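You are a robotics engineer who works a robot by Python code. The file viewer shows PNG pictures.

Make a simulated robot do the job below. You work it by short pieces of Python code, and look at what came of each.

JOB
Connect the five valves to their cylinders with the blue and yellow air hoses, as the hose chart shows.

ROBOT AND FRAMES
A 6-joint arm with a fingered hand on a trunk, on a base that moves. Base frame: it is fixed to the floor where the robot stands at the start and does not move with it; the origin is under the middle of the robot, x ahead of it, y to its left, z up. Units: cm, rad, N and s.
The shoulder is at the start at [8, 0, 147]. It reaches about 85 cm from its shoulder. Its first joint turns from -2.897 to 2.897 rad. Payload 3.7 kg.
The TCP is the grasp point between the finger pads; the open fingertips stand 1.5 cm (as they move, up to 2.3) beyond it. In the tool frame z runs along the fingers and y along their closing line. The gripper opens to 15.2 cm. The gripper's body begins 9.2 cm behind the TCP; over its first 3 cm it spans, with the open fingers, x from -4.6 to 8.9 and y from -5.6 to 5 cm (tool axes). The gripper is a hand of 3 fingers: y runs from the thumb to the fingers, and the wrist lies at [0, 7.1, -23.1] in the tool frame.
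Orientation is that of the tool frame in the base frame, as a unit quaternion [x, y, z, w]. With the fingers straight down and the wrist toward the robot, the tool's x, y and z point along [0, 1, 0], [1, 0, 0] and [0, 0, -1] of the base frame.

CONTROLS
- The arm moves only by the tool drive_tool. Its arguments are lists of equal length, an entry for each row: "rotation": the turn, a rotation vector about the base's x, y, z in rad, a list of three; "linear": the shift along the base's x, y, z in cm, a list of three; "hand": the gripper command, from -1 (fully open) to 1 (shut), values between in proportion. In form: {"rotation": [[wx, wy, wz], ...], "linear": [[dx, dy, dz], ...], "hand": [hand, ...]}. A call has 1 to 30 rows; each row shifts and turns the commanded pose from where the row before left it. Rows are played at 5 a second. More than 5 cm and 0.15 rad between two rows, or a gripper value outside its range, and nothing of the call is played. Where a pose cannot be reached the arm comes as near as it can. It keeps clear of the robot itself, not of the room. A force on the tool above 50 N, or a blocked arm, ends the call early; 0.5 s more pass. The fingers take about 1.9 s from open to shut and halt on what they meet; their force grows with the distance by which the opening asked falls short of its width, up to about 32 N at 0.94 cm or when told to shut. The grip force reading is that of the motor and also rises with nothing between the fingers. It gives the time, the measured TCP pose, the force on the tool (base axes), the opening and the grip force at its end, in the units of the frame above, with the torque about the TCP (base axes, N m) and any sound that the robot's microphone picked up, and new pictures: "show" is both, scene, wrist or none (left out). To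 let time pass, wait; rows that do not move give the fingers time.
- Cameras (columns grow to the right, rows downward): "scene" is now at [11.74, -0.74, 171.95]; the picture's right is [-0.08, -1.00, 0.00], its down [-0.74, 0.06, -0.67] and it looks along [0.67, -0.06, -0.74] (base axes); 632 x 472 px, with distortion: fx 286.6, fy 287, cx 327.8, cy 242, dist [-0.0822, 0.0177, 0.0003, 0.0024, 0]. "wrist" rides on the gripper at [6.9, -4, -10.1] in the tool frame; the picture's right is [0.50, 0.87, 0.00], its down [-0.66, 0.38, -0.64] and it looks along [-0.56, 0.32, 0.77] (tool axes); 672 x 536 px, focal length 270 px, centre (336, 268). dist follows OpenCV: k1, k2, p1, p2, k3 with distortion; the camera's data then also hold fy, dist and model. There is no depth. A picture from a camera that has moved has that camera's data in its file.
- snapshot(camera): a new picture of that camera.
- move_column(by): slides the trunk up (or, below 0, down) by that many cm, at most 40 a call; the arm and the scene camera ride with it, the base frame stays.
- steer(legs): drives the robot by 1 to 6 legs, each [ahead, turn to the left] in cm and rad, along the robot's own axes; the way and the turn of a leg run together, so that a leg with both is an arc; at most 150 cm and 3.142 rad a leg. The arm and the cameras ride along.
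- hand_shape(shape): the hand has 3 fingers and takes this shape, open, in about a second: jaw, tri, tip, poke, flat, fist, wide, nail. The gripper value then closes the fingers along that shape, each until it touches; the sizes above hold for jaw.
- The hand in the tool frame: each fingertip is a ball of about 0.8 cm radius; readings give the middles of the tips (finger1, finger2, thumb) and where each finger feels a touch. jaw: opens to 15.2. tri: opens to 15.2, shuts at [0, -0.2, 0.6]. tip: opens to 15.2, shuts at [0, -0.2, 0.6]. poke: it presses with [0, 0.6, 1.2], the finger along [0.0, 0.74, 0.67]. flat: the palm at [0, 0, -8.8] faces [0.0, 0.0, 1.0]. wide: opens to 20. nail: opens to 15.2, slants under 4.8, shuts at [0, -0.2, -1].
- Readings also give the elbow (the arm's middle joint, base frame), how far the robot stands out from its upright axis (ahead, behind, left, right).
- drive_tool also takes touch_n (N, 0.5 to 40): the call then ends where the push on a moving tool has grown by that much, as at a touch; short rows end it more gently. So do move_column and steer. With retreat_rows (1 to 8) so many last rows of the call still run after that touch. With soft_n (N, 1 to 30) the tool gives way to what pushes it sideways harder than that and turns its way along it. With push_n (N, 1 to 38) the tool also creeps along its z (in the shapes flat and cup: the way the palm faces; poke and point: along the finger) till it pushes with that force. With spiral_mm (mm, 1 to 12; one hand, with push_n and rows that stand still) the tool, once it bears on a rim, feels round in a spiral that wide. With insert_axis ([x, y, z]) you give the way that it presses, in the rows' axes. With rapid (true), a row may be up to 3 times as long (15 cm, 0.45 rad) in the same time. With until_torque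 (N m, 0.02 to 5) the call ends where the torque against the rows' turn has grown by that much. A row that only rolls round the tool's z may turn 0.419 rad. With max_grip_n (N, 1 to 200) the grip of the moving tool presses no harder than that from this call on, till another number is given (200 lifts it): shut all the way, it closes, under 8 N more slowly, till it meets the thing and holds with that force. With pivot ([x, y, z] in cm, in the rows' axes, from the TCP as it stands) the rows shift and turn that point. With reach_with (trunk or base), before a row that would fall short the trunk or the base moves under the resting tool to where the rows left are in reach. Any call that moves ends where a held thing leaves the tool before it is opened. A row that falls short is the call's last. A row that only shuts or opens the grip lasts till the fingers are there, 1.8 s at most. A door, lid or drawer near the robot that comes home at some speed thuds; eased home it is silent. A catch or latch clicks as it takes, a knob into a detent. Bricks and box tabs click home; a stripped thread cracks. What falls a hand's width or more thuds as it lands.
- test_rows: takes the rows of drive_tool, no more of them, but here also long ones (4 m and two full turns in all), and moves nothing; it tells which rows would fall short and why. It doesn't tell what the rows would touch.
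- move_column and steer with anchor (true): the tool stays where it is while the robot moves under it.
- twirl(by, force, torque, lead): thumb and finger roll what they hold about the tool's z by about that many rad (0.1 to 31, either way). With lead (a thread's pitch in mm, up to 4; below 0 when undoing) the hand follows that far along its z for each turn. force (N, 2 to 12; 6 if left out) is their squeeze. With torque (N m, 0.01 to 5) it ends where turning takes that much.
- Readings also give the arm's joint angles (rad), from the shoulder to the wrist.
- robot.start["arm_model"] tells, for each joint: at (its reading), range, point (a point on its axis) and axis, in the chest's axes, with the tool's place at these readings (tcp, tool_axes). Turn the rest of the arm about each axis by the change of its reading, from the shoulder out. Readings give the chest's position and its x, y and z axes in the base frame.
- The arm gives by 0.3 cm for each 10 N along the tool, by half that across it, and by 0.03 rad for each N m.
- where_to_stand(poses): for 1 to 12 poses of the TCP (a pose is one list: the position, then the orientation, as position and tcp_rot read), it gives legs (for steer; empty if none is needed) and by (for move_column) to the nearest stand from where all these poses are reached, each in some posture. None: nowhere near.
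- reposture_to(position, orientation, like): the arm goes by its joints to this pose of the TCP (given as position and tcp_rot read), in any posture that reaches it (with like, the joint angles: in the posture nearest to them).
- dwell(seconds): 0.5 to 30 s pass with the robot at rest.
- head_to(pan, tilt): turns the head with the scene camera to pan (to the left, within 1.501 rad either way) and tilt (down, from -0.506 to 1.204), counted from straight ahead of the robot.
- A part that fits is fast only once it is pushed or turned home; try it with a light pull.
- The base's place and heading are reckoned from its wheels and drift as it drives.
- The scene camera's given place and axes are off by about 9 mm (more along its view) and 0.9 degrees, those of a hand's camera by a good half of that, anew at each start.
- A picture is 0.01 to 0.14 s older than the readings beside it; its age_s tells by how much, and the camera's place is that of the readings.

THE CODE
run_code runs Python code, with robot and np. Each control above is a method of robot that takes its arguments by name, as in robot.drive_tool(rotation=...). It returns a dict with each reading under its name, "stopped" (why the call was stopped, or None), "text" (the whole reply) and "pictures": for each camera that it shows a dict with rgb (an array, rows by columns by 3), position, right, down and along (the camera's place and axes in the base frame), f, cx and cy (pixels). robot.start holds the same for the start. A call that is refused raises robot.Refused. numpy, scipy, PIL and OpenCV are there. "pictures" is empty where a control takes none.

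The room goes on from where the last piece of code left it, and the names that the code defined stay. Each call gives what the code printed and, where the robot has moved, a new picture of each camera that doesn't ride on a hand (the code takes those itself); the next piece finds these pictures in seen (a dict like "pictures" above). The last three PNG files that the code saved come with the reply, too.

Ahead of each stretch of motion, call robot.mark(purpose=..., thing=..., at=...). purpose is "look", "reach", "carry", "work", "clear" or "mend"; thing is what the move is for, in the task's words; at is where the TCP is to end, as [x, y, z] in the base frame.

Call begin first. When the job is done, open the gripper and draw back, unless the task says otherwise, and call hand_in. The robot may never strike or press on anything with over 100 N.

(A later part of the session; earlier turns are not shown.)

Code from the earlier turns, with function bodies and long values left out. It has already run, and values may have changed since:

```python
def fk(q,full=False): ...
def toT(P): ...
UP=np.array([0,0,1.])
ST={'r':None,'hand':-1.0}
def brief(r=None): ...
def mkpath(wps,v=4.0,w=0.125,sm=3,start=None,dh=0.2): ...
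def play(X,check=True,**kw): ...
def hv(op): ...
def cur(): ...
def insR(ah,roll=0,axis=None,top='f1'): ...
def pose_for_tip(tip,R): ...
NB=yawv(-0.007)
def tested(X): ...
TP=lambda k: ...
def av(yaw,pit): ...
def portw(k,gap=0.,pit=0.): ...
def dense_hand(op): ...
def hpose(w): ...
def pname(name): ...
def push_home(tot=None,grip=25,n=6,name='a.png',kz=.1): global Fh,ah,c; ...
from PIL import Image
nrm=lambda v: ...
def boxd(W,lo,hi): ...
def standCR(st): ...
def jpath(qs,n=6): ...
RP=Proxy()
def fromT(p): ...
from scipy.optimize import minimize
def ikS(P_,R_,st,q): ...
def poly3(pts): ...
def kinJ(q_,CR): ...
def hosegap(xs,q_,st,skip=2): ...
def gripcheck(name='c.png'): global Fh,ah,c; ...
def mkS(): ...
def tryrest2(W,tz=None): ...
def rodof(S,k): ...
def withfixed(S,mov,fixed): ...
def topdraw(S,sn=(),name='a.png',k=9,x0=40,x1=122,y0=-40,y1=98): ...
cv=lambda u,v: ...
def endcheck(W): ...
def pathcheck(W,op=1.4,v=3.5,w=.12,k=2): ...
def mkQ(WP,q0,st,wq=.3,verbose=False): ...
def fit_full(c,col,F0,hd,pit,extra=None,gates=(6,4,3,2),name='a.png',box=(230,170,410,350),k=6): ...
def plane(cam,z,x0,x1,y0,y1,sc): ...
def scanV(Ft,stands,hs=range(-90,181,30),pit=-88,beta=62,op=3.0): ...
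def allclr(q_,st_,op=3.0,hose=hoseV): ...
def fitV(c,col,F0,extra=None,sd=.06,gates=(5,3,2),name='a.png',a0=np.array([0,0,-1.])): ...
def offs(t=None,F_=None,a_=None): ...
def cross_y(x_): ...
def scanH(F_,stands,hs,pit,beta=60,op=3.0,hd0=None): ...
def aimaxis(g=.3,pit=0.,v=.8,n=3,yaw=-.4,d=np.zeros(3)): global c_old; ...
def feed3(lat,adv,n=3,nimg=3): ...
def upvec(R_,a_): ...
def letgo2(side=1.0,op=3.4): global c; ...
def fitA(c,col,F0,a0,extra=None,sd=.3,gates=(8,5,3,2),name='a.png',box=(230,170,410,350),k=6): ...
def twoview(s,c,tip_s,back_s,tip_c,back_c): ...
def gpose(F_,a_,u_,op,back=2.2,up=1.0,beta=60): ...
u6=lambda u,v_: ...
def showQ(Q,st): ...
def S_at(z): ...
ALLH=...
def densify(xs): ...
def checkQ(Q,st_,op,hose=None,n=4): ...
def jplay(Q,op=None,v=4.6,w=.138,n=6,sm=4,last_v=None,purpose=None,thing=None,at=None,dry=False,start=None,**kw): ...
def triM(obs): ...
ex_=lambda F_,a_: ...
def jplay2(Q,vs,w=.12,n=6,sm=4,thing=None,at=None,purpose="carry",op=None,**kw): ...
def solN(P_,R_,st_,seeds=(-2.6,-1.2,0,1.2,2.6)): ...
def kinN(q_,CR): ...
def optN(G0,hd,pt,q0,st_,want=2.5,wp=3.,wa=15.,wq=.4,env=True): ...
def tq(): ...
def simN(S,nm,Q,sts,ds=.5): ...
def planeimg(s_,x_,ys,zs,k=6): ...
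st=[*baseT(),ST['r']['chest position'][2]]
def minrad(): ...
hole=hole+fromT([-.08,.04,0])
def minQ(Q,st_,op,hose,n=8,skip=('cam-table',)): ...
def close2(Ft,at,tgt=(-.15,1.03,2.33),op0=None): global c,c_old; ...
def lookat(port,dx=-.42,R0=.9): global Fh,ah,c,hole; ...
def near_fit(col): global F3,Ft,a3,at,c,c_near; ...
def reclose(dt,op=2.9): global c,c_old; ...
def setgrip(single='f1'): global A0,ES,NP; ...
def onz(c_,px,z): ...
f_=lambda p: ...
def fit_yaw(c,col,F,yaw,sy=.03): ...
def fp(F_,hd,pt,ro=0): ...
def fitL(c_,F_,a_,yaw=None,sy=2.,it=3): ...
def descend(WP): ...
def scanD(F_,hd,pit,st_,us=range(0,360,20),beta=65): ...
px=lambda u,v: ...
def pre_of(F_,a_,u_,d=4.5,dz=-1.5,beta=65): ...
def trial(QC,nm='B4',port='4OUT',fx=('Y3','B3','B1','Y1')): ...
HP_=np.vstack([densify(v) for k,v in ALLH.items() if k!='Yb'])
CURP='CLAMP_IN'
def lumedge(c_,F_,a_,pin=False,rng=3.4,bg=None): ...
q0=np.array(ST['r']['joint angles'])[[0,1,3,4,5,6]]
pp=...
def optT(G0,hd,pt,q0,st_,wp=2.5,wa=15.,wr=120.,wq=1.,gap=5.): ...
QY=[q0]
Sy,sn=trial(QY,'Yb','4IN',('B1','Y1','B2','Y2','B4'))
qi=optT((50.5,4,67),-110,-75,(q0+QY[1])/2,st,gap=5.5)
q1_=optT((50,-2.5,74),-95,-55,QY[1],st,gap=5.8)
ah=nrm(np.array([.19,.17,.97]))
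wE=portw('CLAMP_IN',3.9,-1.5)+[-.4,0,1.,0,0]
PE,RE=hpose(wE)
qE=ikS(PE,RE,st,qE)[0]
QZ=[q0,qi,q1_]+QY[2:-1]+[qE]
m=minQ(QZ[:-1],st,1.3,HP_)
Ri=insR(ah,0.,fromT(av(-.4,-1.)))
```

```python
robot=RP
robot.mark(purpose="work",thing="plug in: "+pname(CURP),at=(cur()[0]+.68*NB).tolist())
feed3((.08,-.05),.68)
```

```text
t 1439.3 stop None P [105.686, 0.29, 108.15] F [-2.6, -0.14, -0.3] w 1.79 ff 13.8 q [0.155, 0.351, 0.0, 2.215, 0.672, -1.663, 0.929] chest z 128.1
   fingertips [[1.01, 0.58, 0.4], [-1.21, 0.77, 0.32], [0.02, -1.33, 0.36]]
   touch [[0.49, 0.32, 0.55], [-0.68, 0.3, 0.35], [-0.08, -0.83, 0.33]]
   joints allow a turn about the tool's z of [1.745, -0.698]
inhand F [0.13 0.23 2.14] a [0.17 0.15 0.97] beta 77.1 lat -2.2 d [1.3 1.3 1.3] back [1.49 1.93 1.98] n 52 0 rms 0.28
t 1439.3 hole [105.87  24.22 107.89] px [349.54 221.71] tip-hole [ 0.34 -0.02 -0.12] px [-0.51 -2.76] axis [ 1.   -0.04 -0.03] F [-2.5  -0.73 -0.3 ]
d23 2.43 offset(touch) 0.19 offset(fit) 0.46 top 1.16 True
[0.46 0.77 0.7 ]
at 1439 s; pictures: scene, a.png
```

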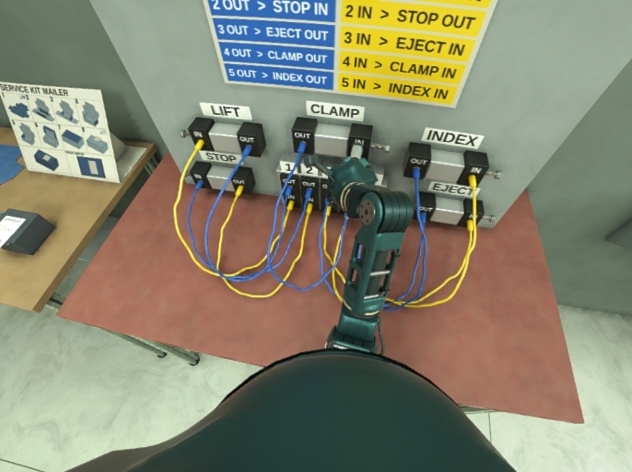

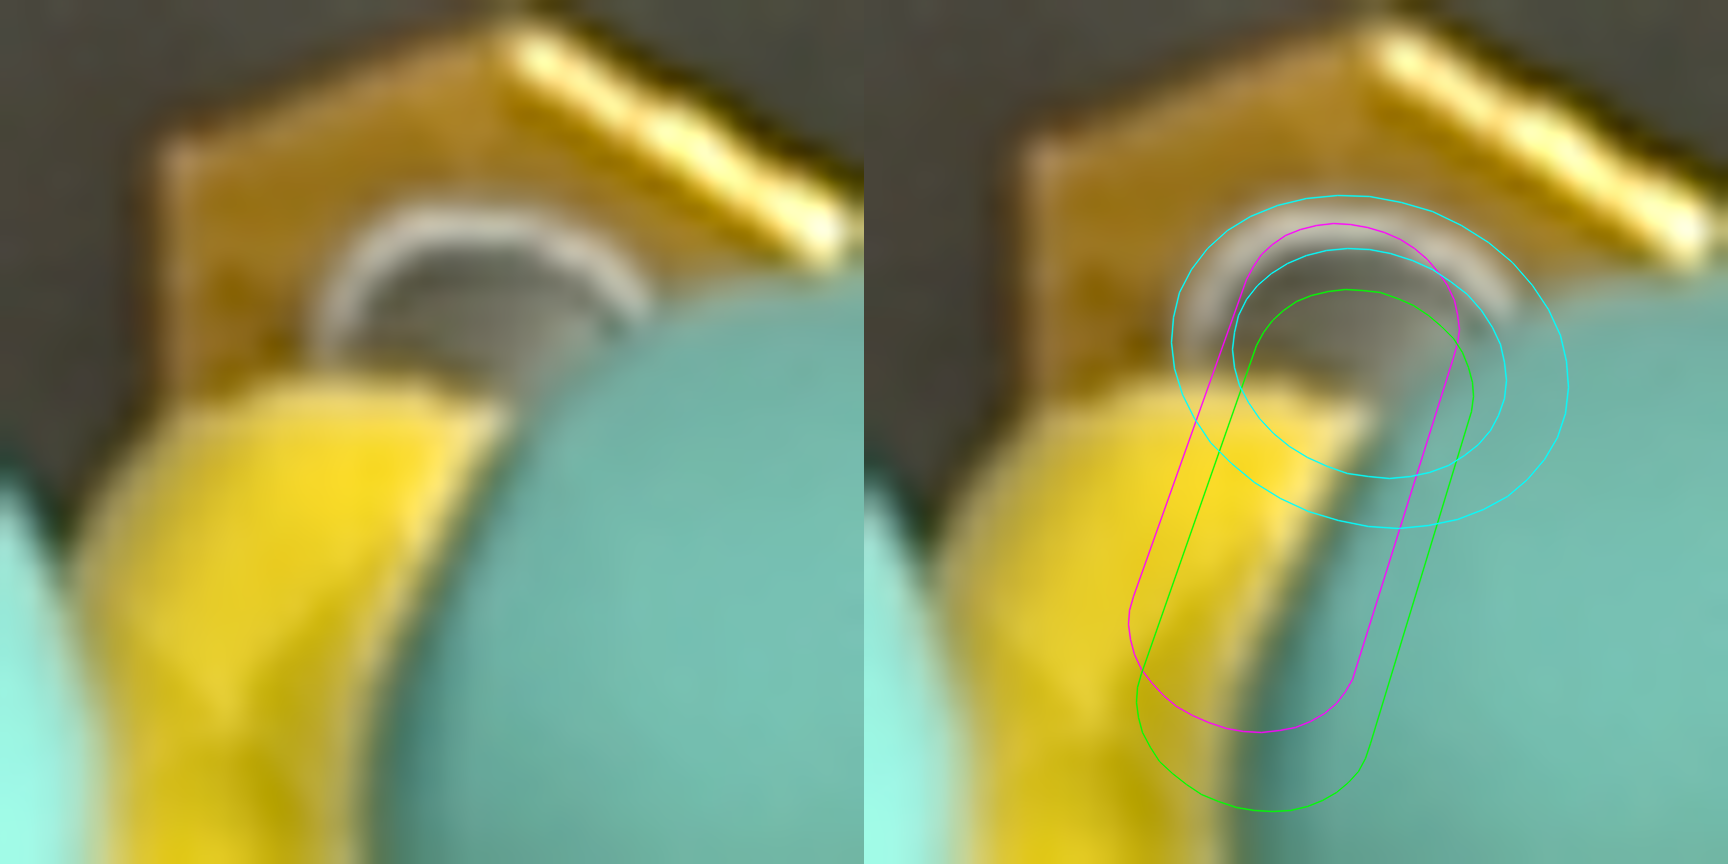

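```python
robot=RP
push_home(tot=1.92,grip=24,kz=.04)
```

```text
travel 1.92
t 1441.6 stop None P [106.89, 0.016, 108.19] F [-14.32, 1.5, -0.9] w 1.86 ff 24.3 q [0.152, 0.386, 0.0, 2.155, 0.668, -1.648, 0.92] chest z 128.23
   mean force [-14.74, 1.22, -1.82]
   fingertips [[0.92, 0.51, 0.24], [-1.11, 0.55, 0.27], [0.05, -1.12, 0.4]]
   touch [[0.46, 0.32, 0.45], [-0.65, 0.22, 0.34], [-0.06, -0.69, 0.34]]
   joints allow a turn about the tool's z of [1.745, -4.014]
   heard snap
inhand F [0.05 0.15 1.98] a [0.14 0.12 0.98] beta 79.2 lat -2.0 d [1.24 1.1  1.09] back [1.54 1.8  1.71] n 48 0 rms 0.35
tip-hole [ 1.42  0.   -0.17] axis [ 1.   -0.03 -0.07] F [-14.63  -2.17  -1.82] HEARD snap
t 1443.3 stop None P [106.719, 0.074, 108.2] F [8.25, -3.59, 1.9] w 1.81 ff 24.4 q [0.152, 0.367, 0.0, 2.187, 0.667, -1.646, 0.92] chest z 128.16
   mean force [8.88, -3.38, 1.62]
   fingertips [[1.01, 0.54, 0.4], [-1.11, 0.55, 0.27], [0.05, -1.12, 0.4]]
   touch [[0.51, 0.27, 0.51], [-0.73, 0.32, 0.31], [-0.1, -0.69, 0.3]]
   joints allow a turn about the tool's z of [1.745, -0.698]
pull [ 9.42 -1.27  1.62] moved [-0.2   0.04 -0.02]
at 1443 s; pictures: scene, a.png
```

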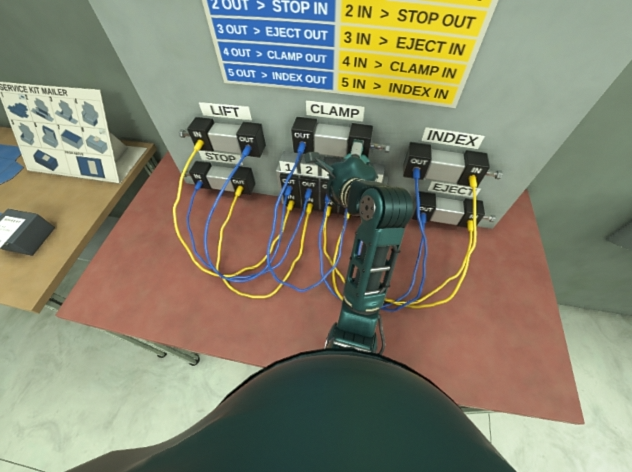

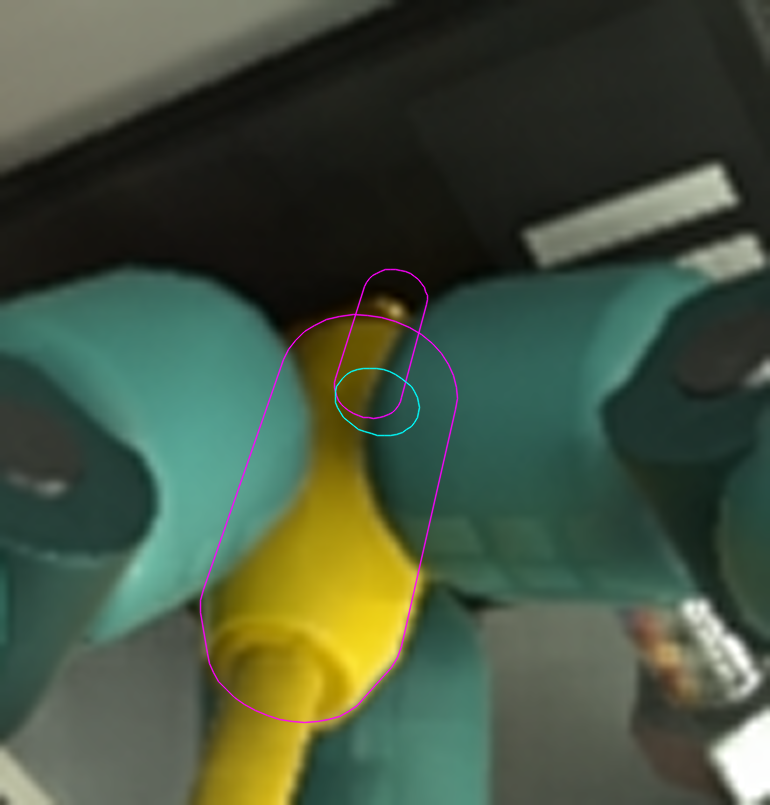

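```python
robot=RP
letgo2(0.,3.1); brief()
Sy.clamp('YbR',TP('CLAMP_IN')-np.array([.5,0,0]),np.array([1.,0,0]))
for i in range(30): Sy.step()
ALLH['Yb']=rodof(Sy,'Yb'); HALL=np.vstack([densify(v) for v in ALLH.values()])
q0=np.array(ST['r']['joint angles'])[[0,1,3,4,5,6]]; P,R=cur()
qa=ikS(P+4*UP-2.5*NB,R,st,q0)[0]
QF=[q0,qa,np.array([.5,.62,2.46,.55,-1.85,1.1]),np.array([1.0,.65,2.4,.45,-1.8,1.25]),np.array([1.3,.62,2.35,.4,-1.75,1.3])]
checkQ(QF,st,3.1,HALL); m1=minQ(QF[1:3],st,3.1,HALL); m2=minQ(QF[2:4],st,9.,HALL); m3=minQ(QF[3:],st,15.2,HALL); print(m1,m2,m3)
if min(m1.min(),m2.min(),m3.min())>=3:
    ps=jpath(QF,6); W=[(P_,R_,None if i<12 else hv(3.1+(15.2-3.1)*(i-11)/12),[1.6,3.,3.6,3.][i//6]) for i,(P_,R_) in enumerate(ps)]
    X=tested(mkpath(W,w=.12,sm=4)); X[:,7]=np.clip(X[:,7],-1,1); robot.mark(purpose="clear",thing="the connected hoses",at=X[-1,:3].tolist())
    r=play(X); brief()
    ss=[robot.snapshot(camera='scene')['pictures']['scene'] for i in range(4)]; im=np.mean([s['rgb'] for s in ss],0).astype(np.uint8)
    Image.fromarray(im).resize((1264,944),Image.LANCZOS).save('a.png'); Image.fromarray(im[95:335,160:510]).resize((1750,1200),Image.LANCZOS).save('b.png')
```

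```text
t 1446.3 stop None P [104.017, 0.917, 110.39] F [-0.59, -0.51, -0.7] w 3.16 ff 0.1 q [0.161, 0.372, 0.0, 2.314, 0.684, -1.754, 1.002] chest z 128.19
   fingertips [[1.99, 1.22, 0.61], [-2.05, 1.24, 0.64], [-0.01, -2.41, 0.58]]
   joints allow a turn about the tool's z of [1.745, -0.349]
[ 0.17  0.45  2.45  0.73 -1.92  1.14] [ 98.  24. 114.] [-2. -4.] 0 armT,handT,hand-hose,arm-hose,env [11.8 27.1  2.8 12.6  1.2] hand-cyl
[ 0.5   0.62  2.46  0.55 -1.85  1.1 ] [ 98.   4. 125.] [-31.  11.] -1 armT,handT,hand-hose,arm-hose,env [13.6 32.2  8.2 13.   4.6] hand-cyl
[ 1.    0.65  2.4   0.45 -1.8   1.25] [ 82. -21. 124.] [-69.   7.] 6 armT,handT,hand-hose,arm-hose,env [16.5 38.5 18.4 12.3 12.9] hand-cyl
[ 1.3   0.62  2.35  0.4  -1.75  1.3 ] [ 68. -30. 122.] [-90.   3.] 9 armT,handT,hand-hose,arm-hose,env [16.4 36.5 26.8 17.7 16.4] arm-table
[4.  6.6] [10.6 12.3] [16.4 17.2]
t 1452.4 stop None P [58.731, -44.326, 122.08] F [-0.31, 0.7, 0.8] w 14.74 ff 0.1 q [1.3, 0.623, 0.0, 2.351, 0.401, -1.758, 1.3] chest z 128.19
   fingertips [[7.13, 4.24, 0.59], [-7.27, 4.24, 0.62], [0.0, -8.41, 0.58]]
   joints allow a turn about the tool's z of [1.571, -0.349]
at 1452 s; pictures: scene, c.png, a.png, b.png
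```

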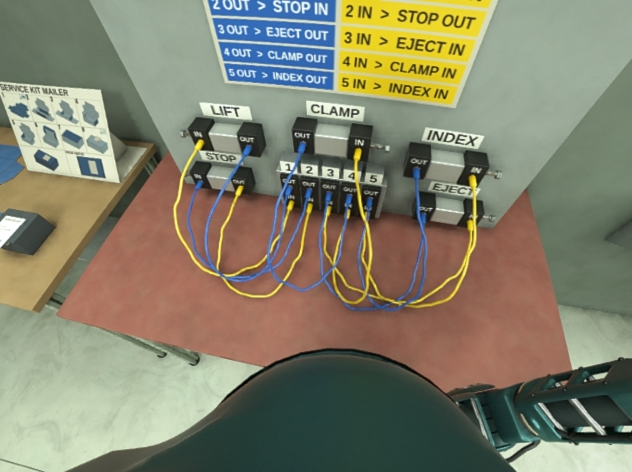

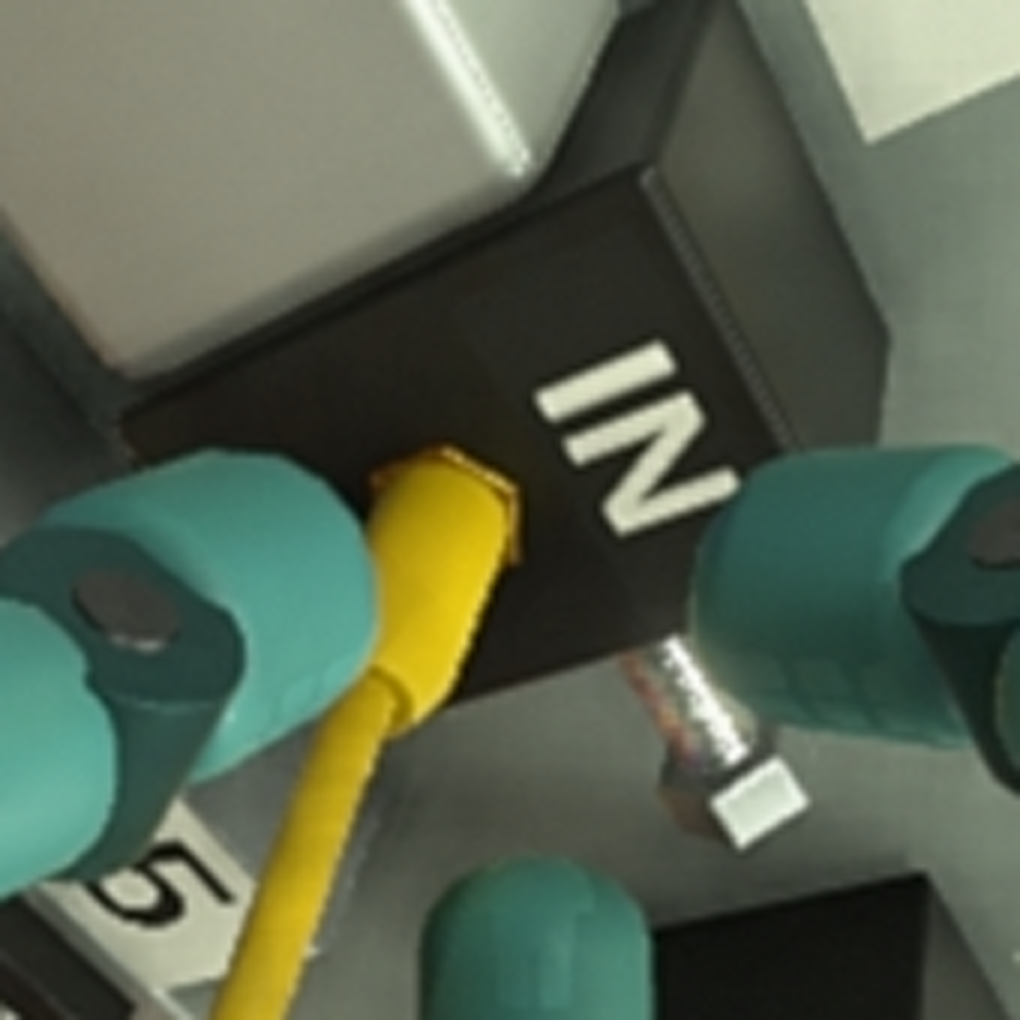

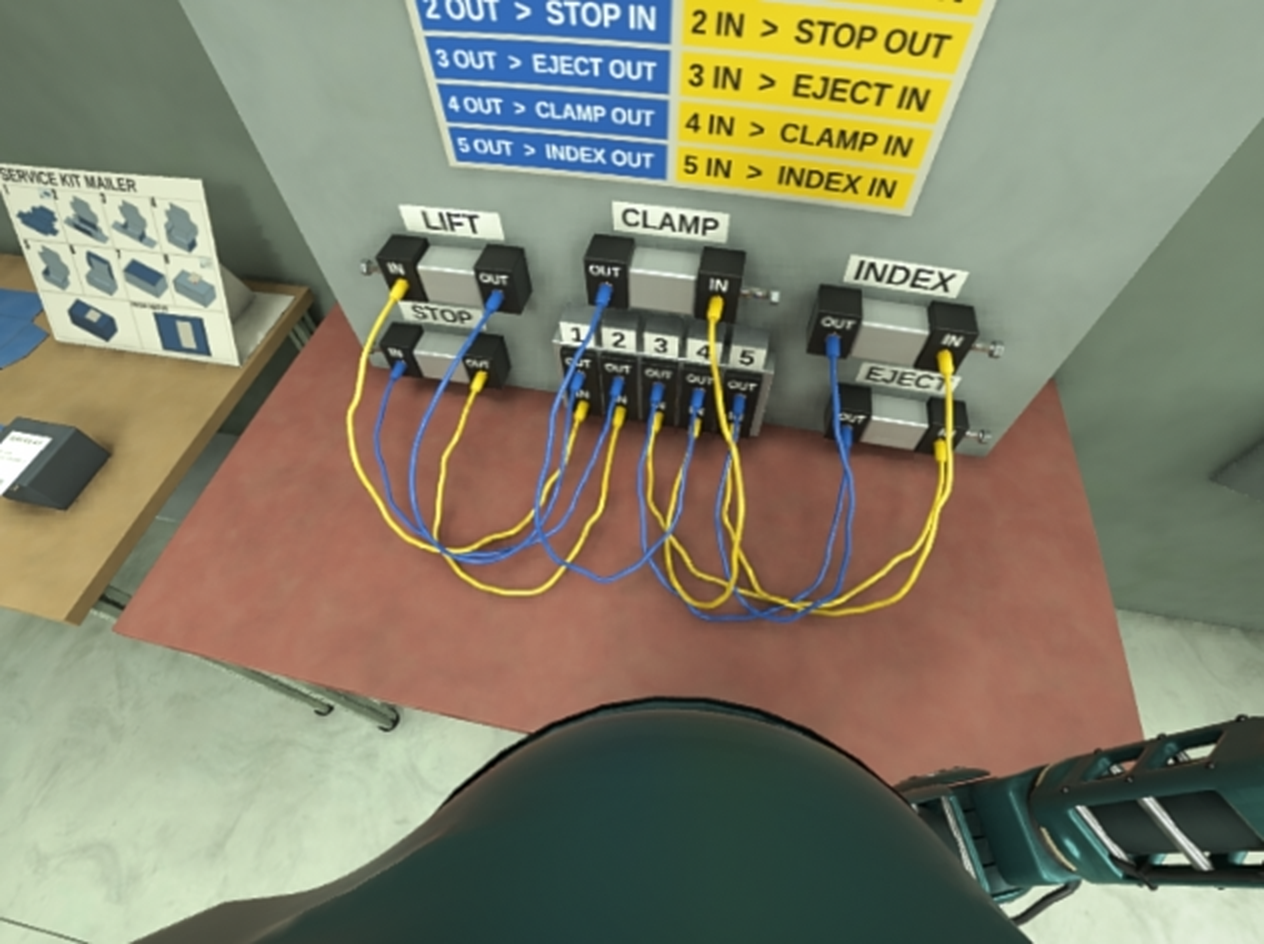

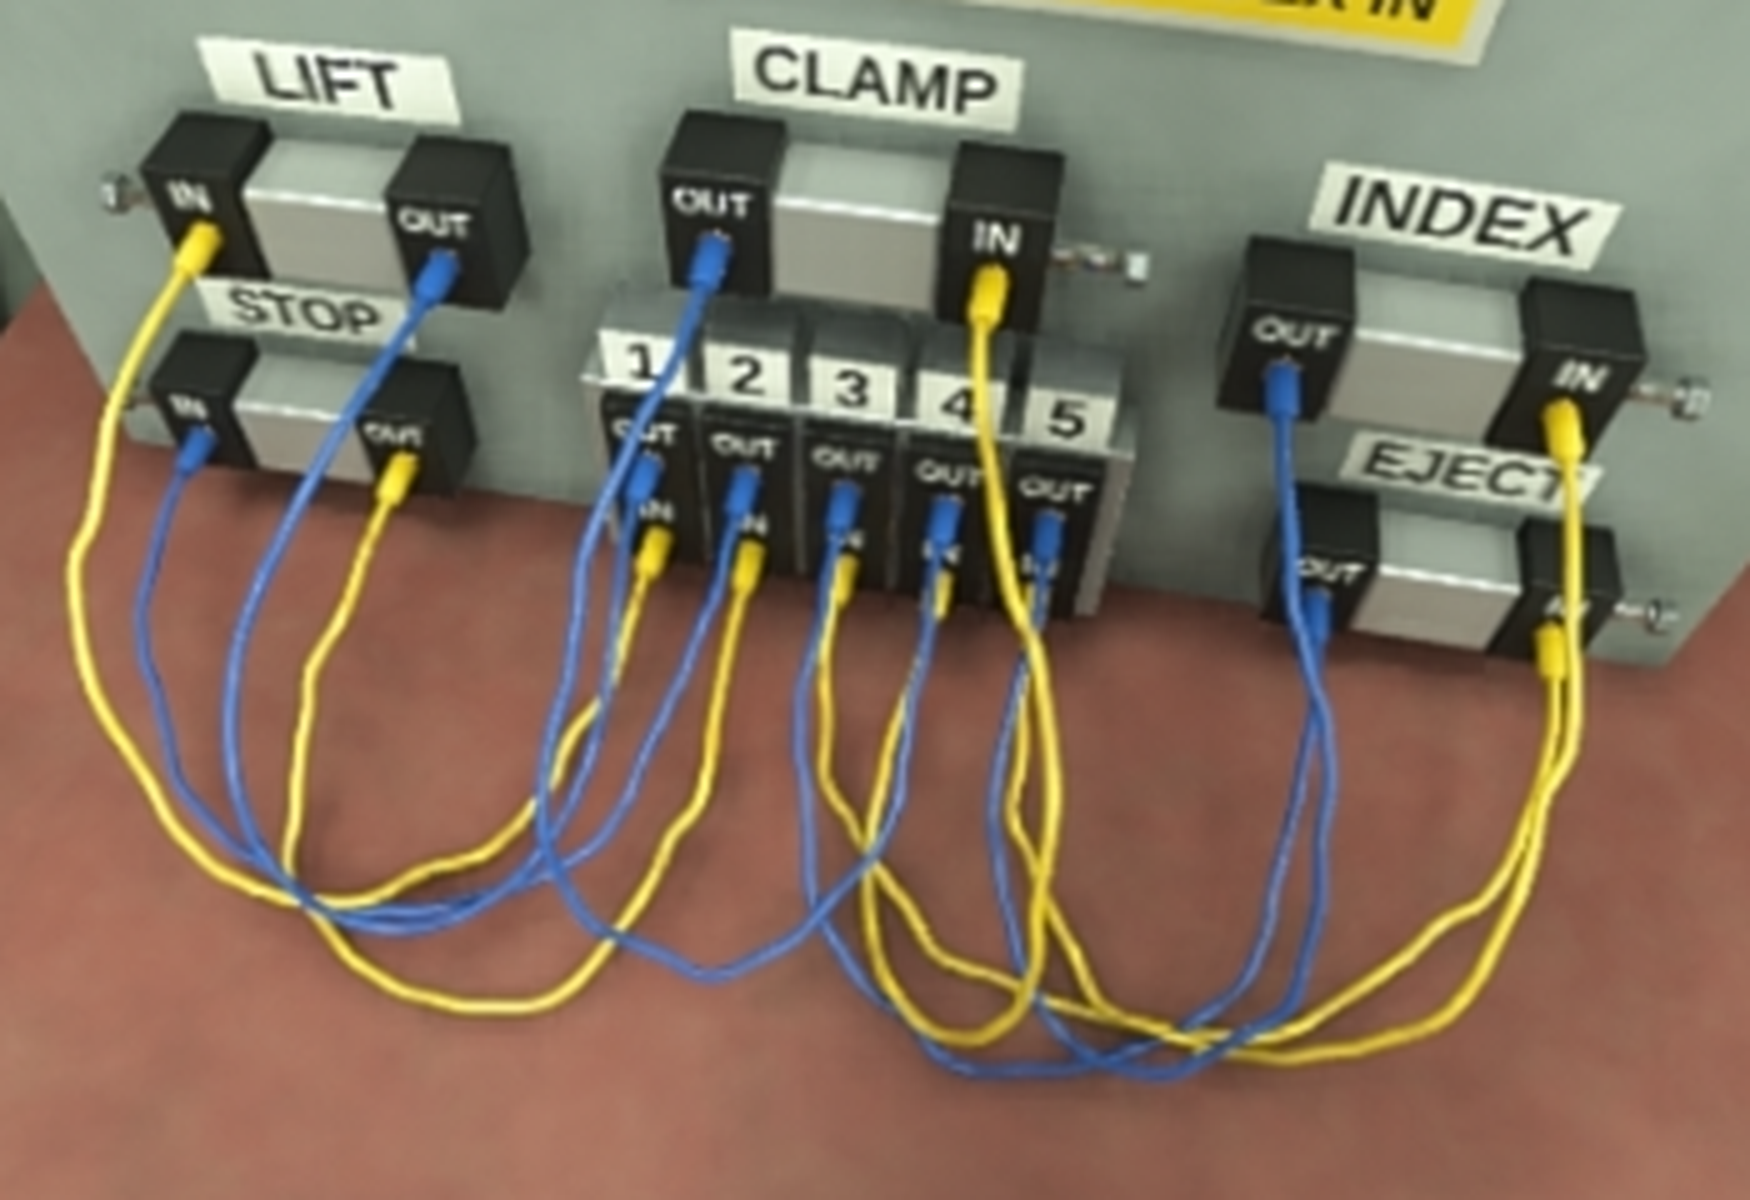

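Request:
hand_in()

```text
Handed in.
```

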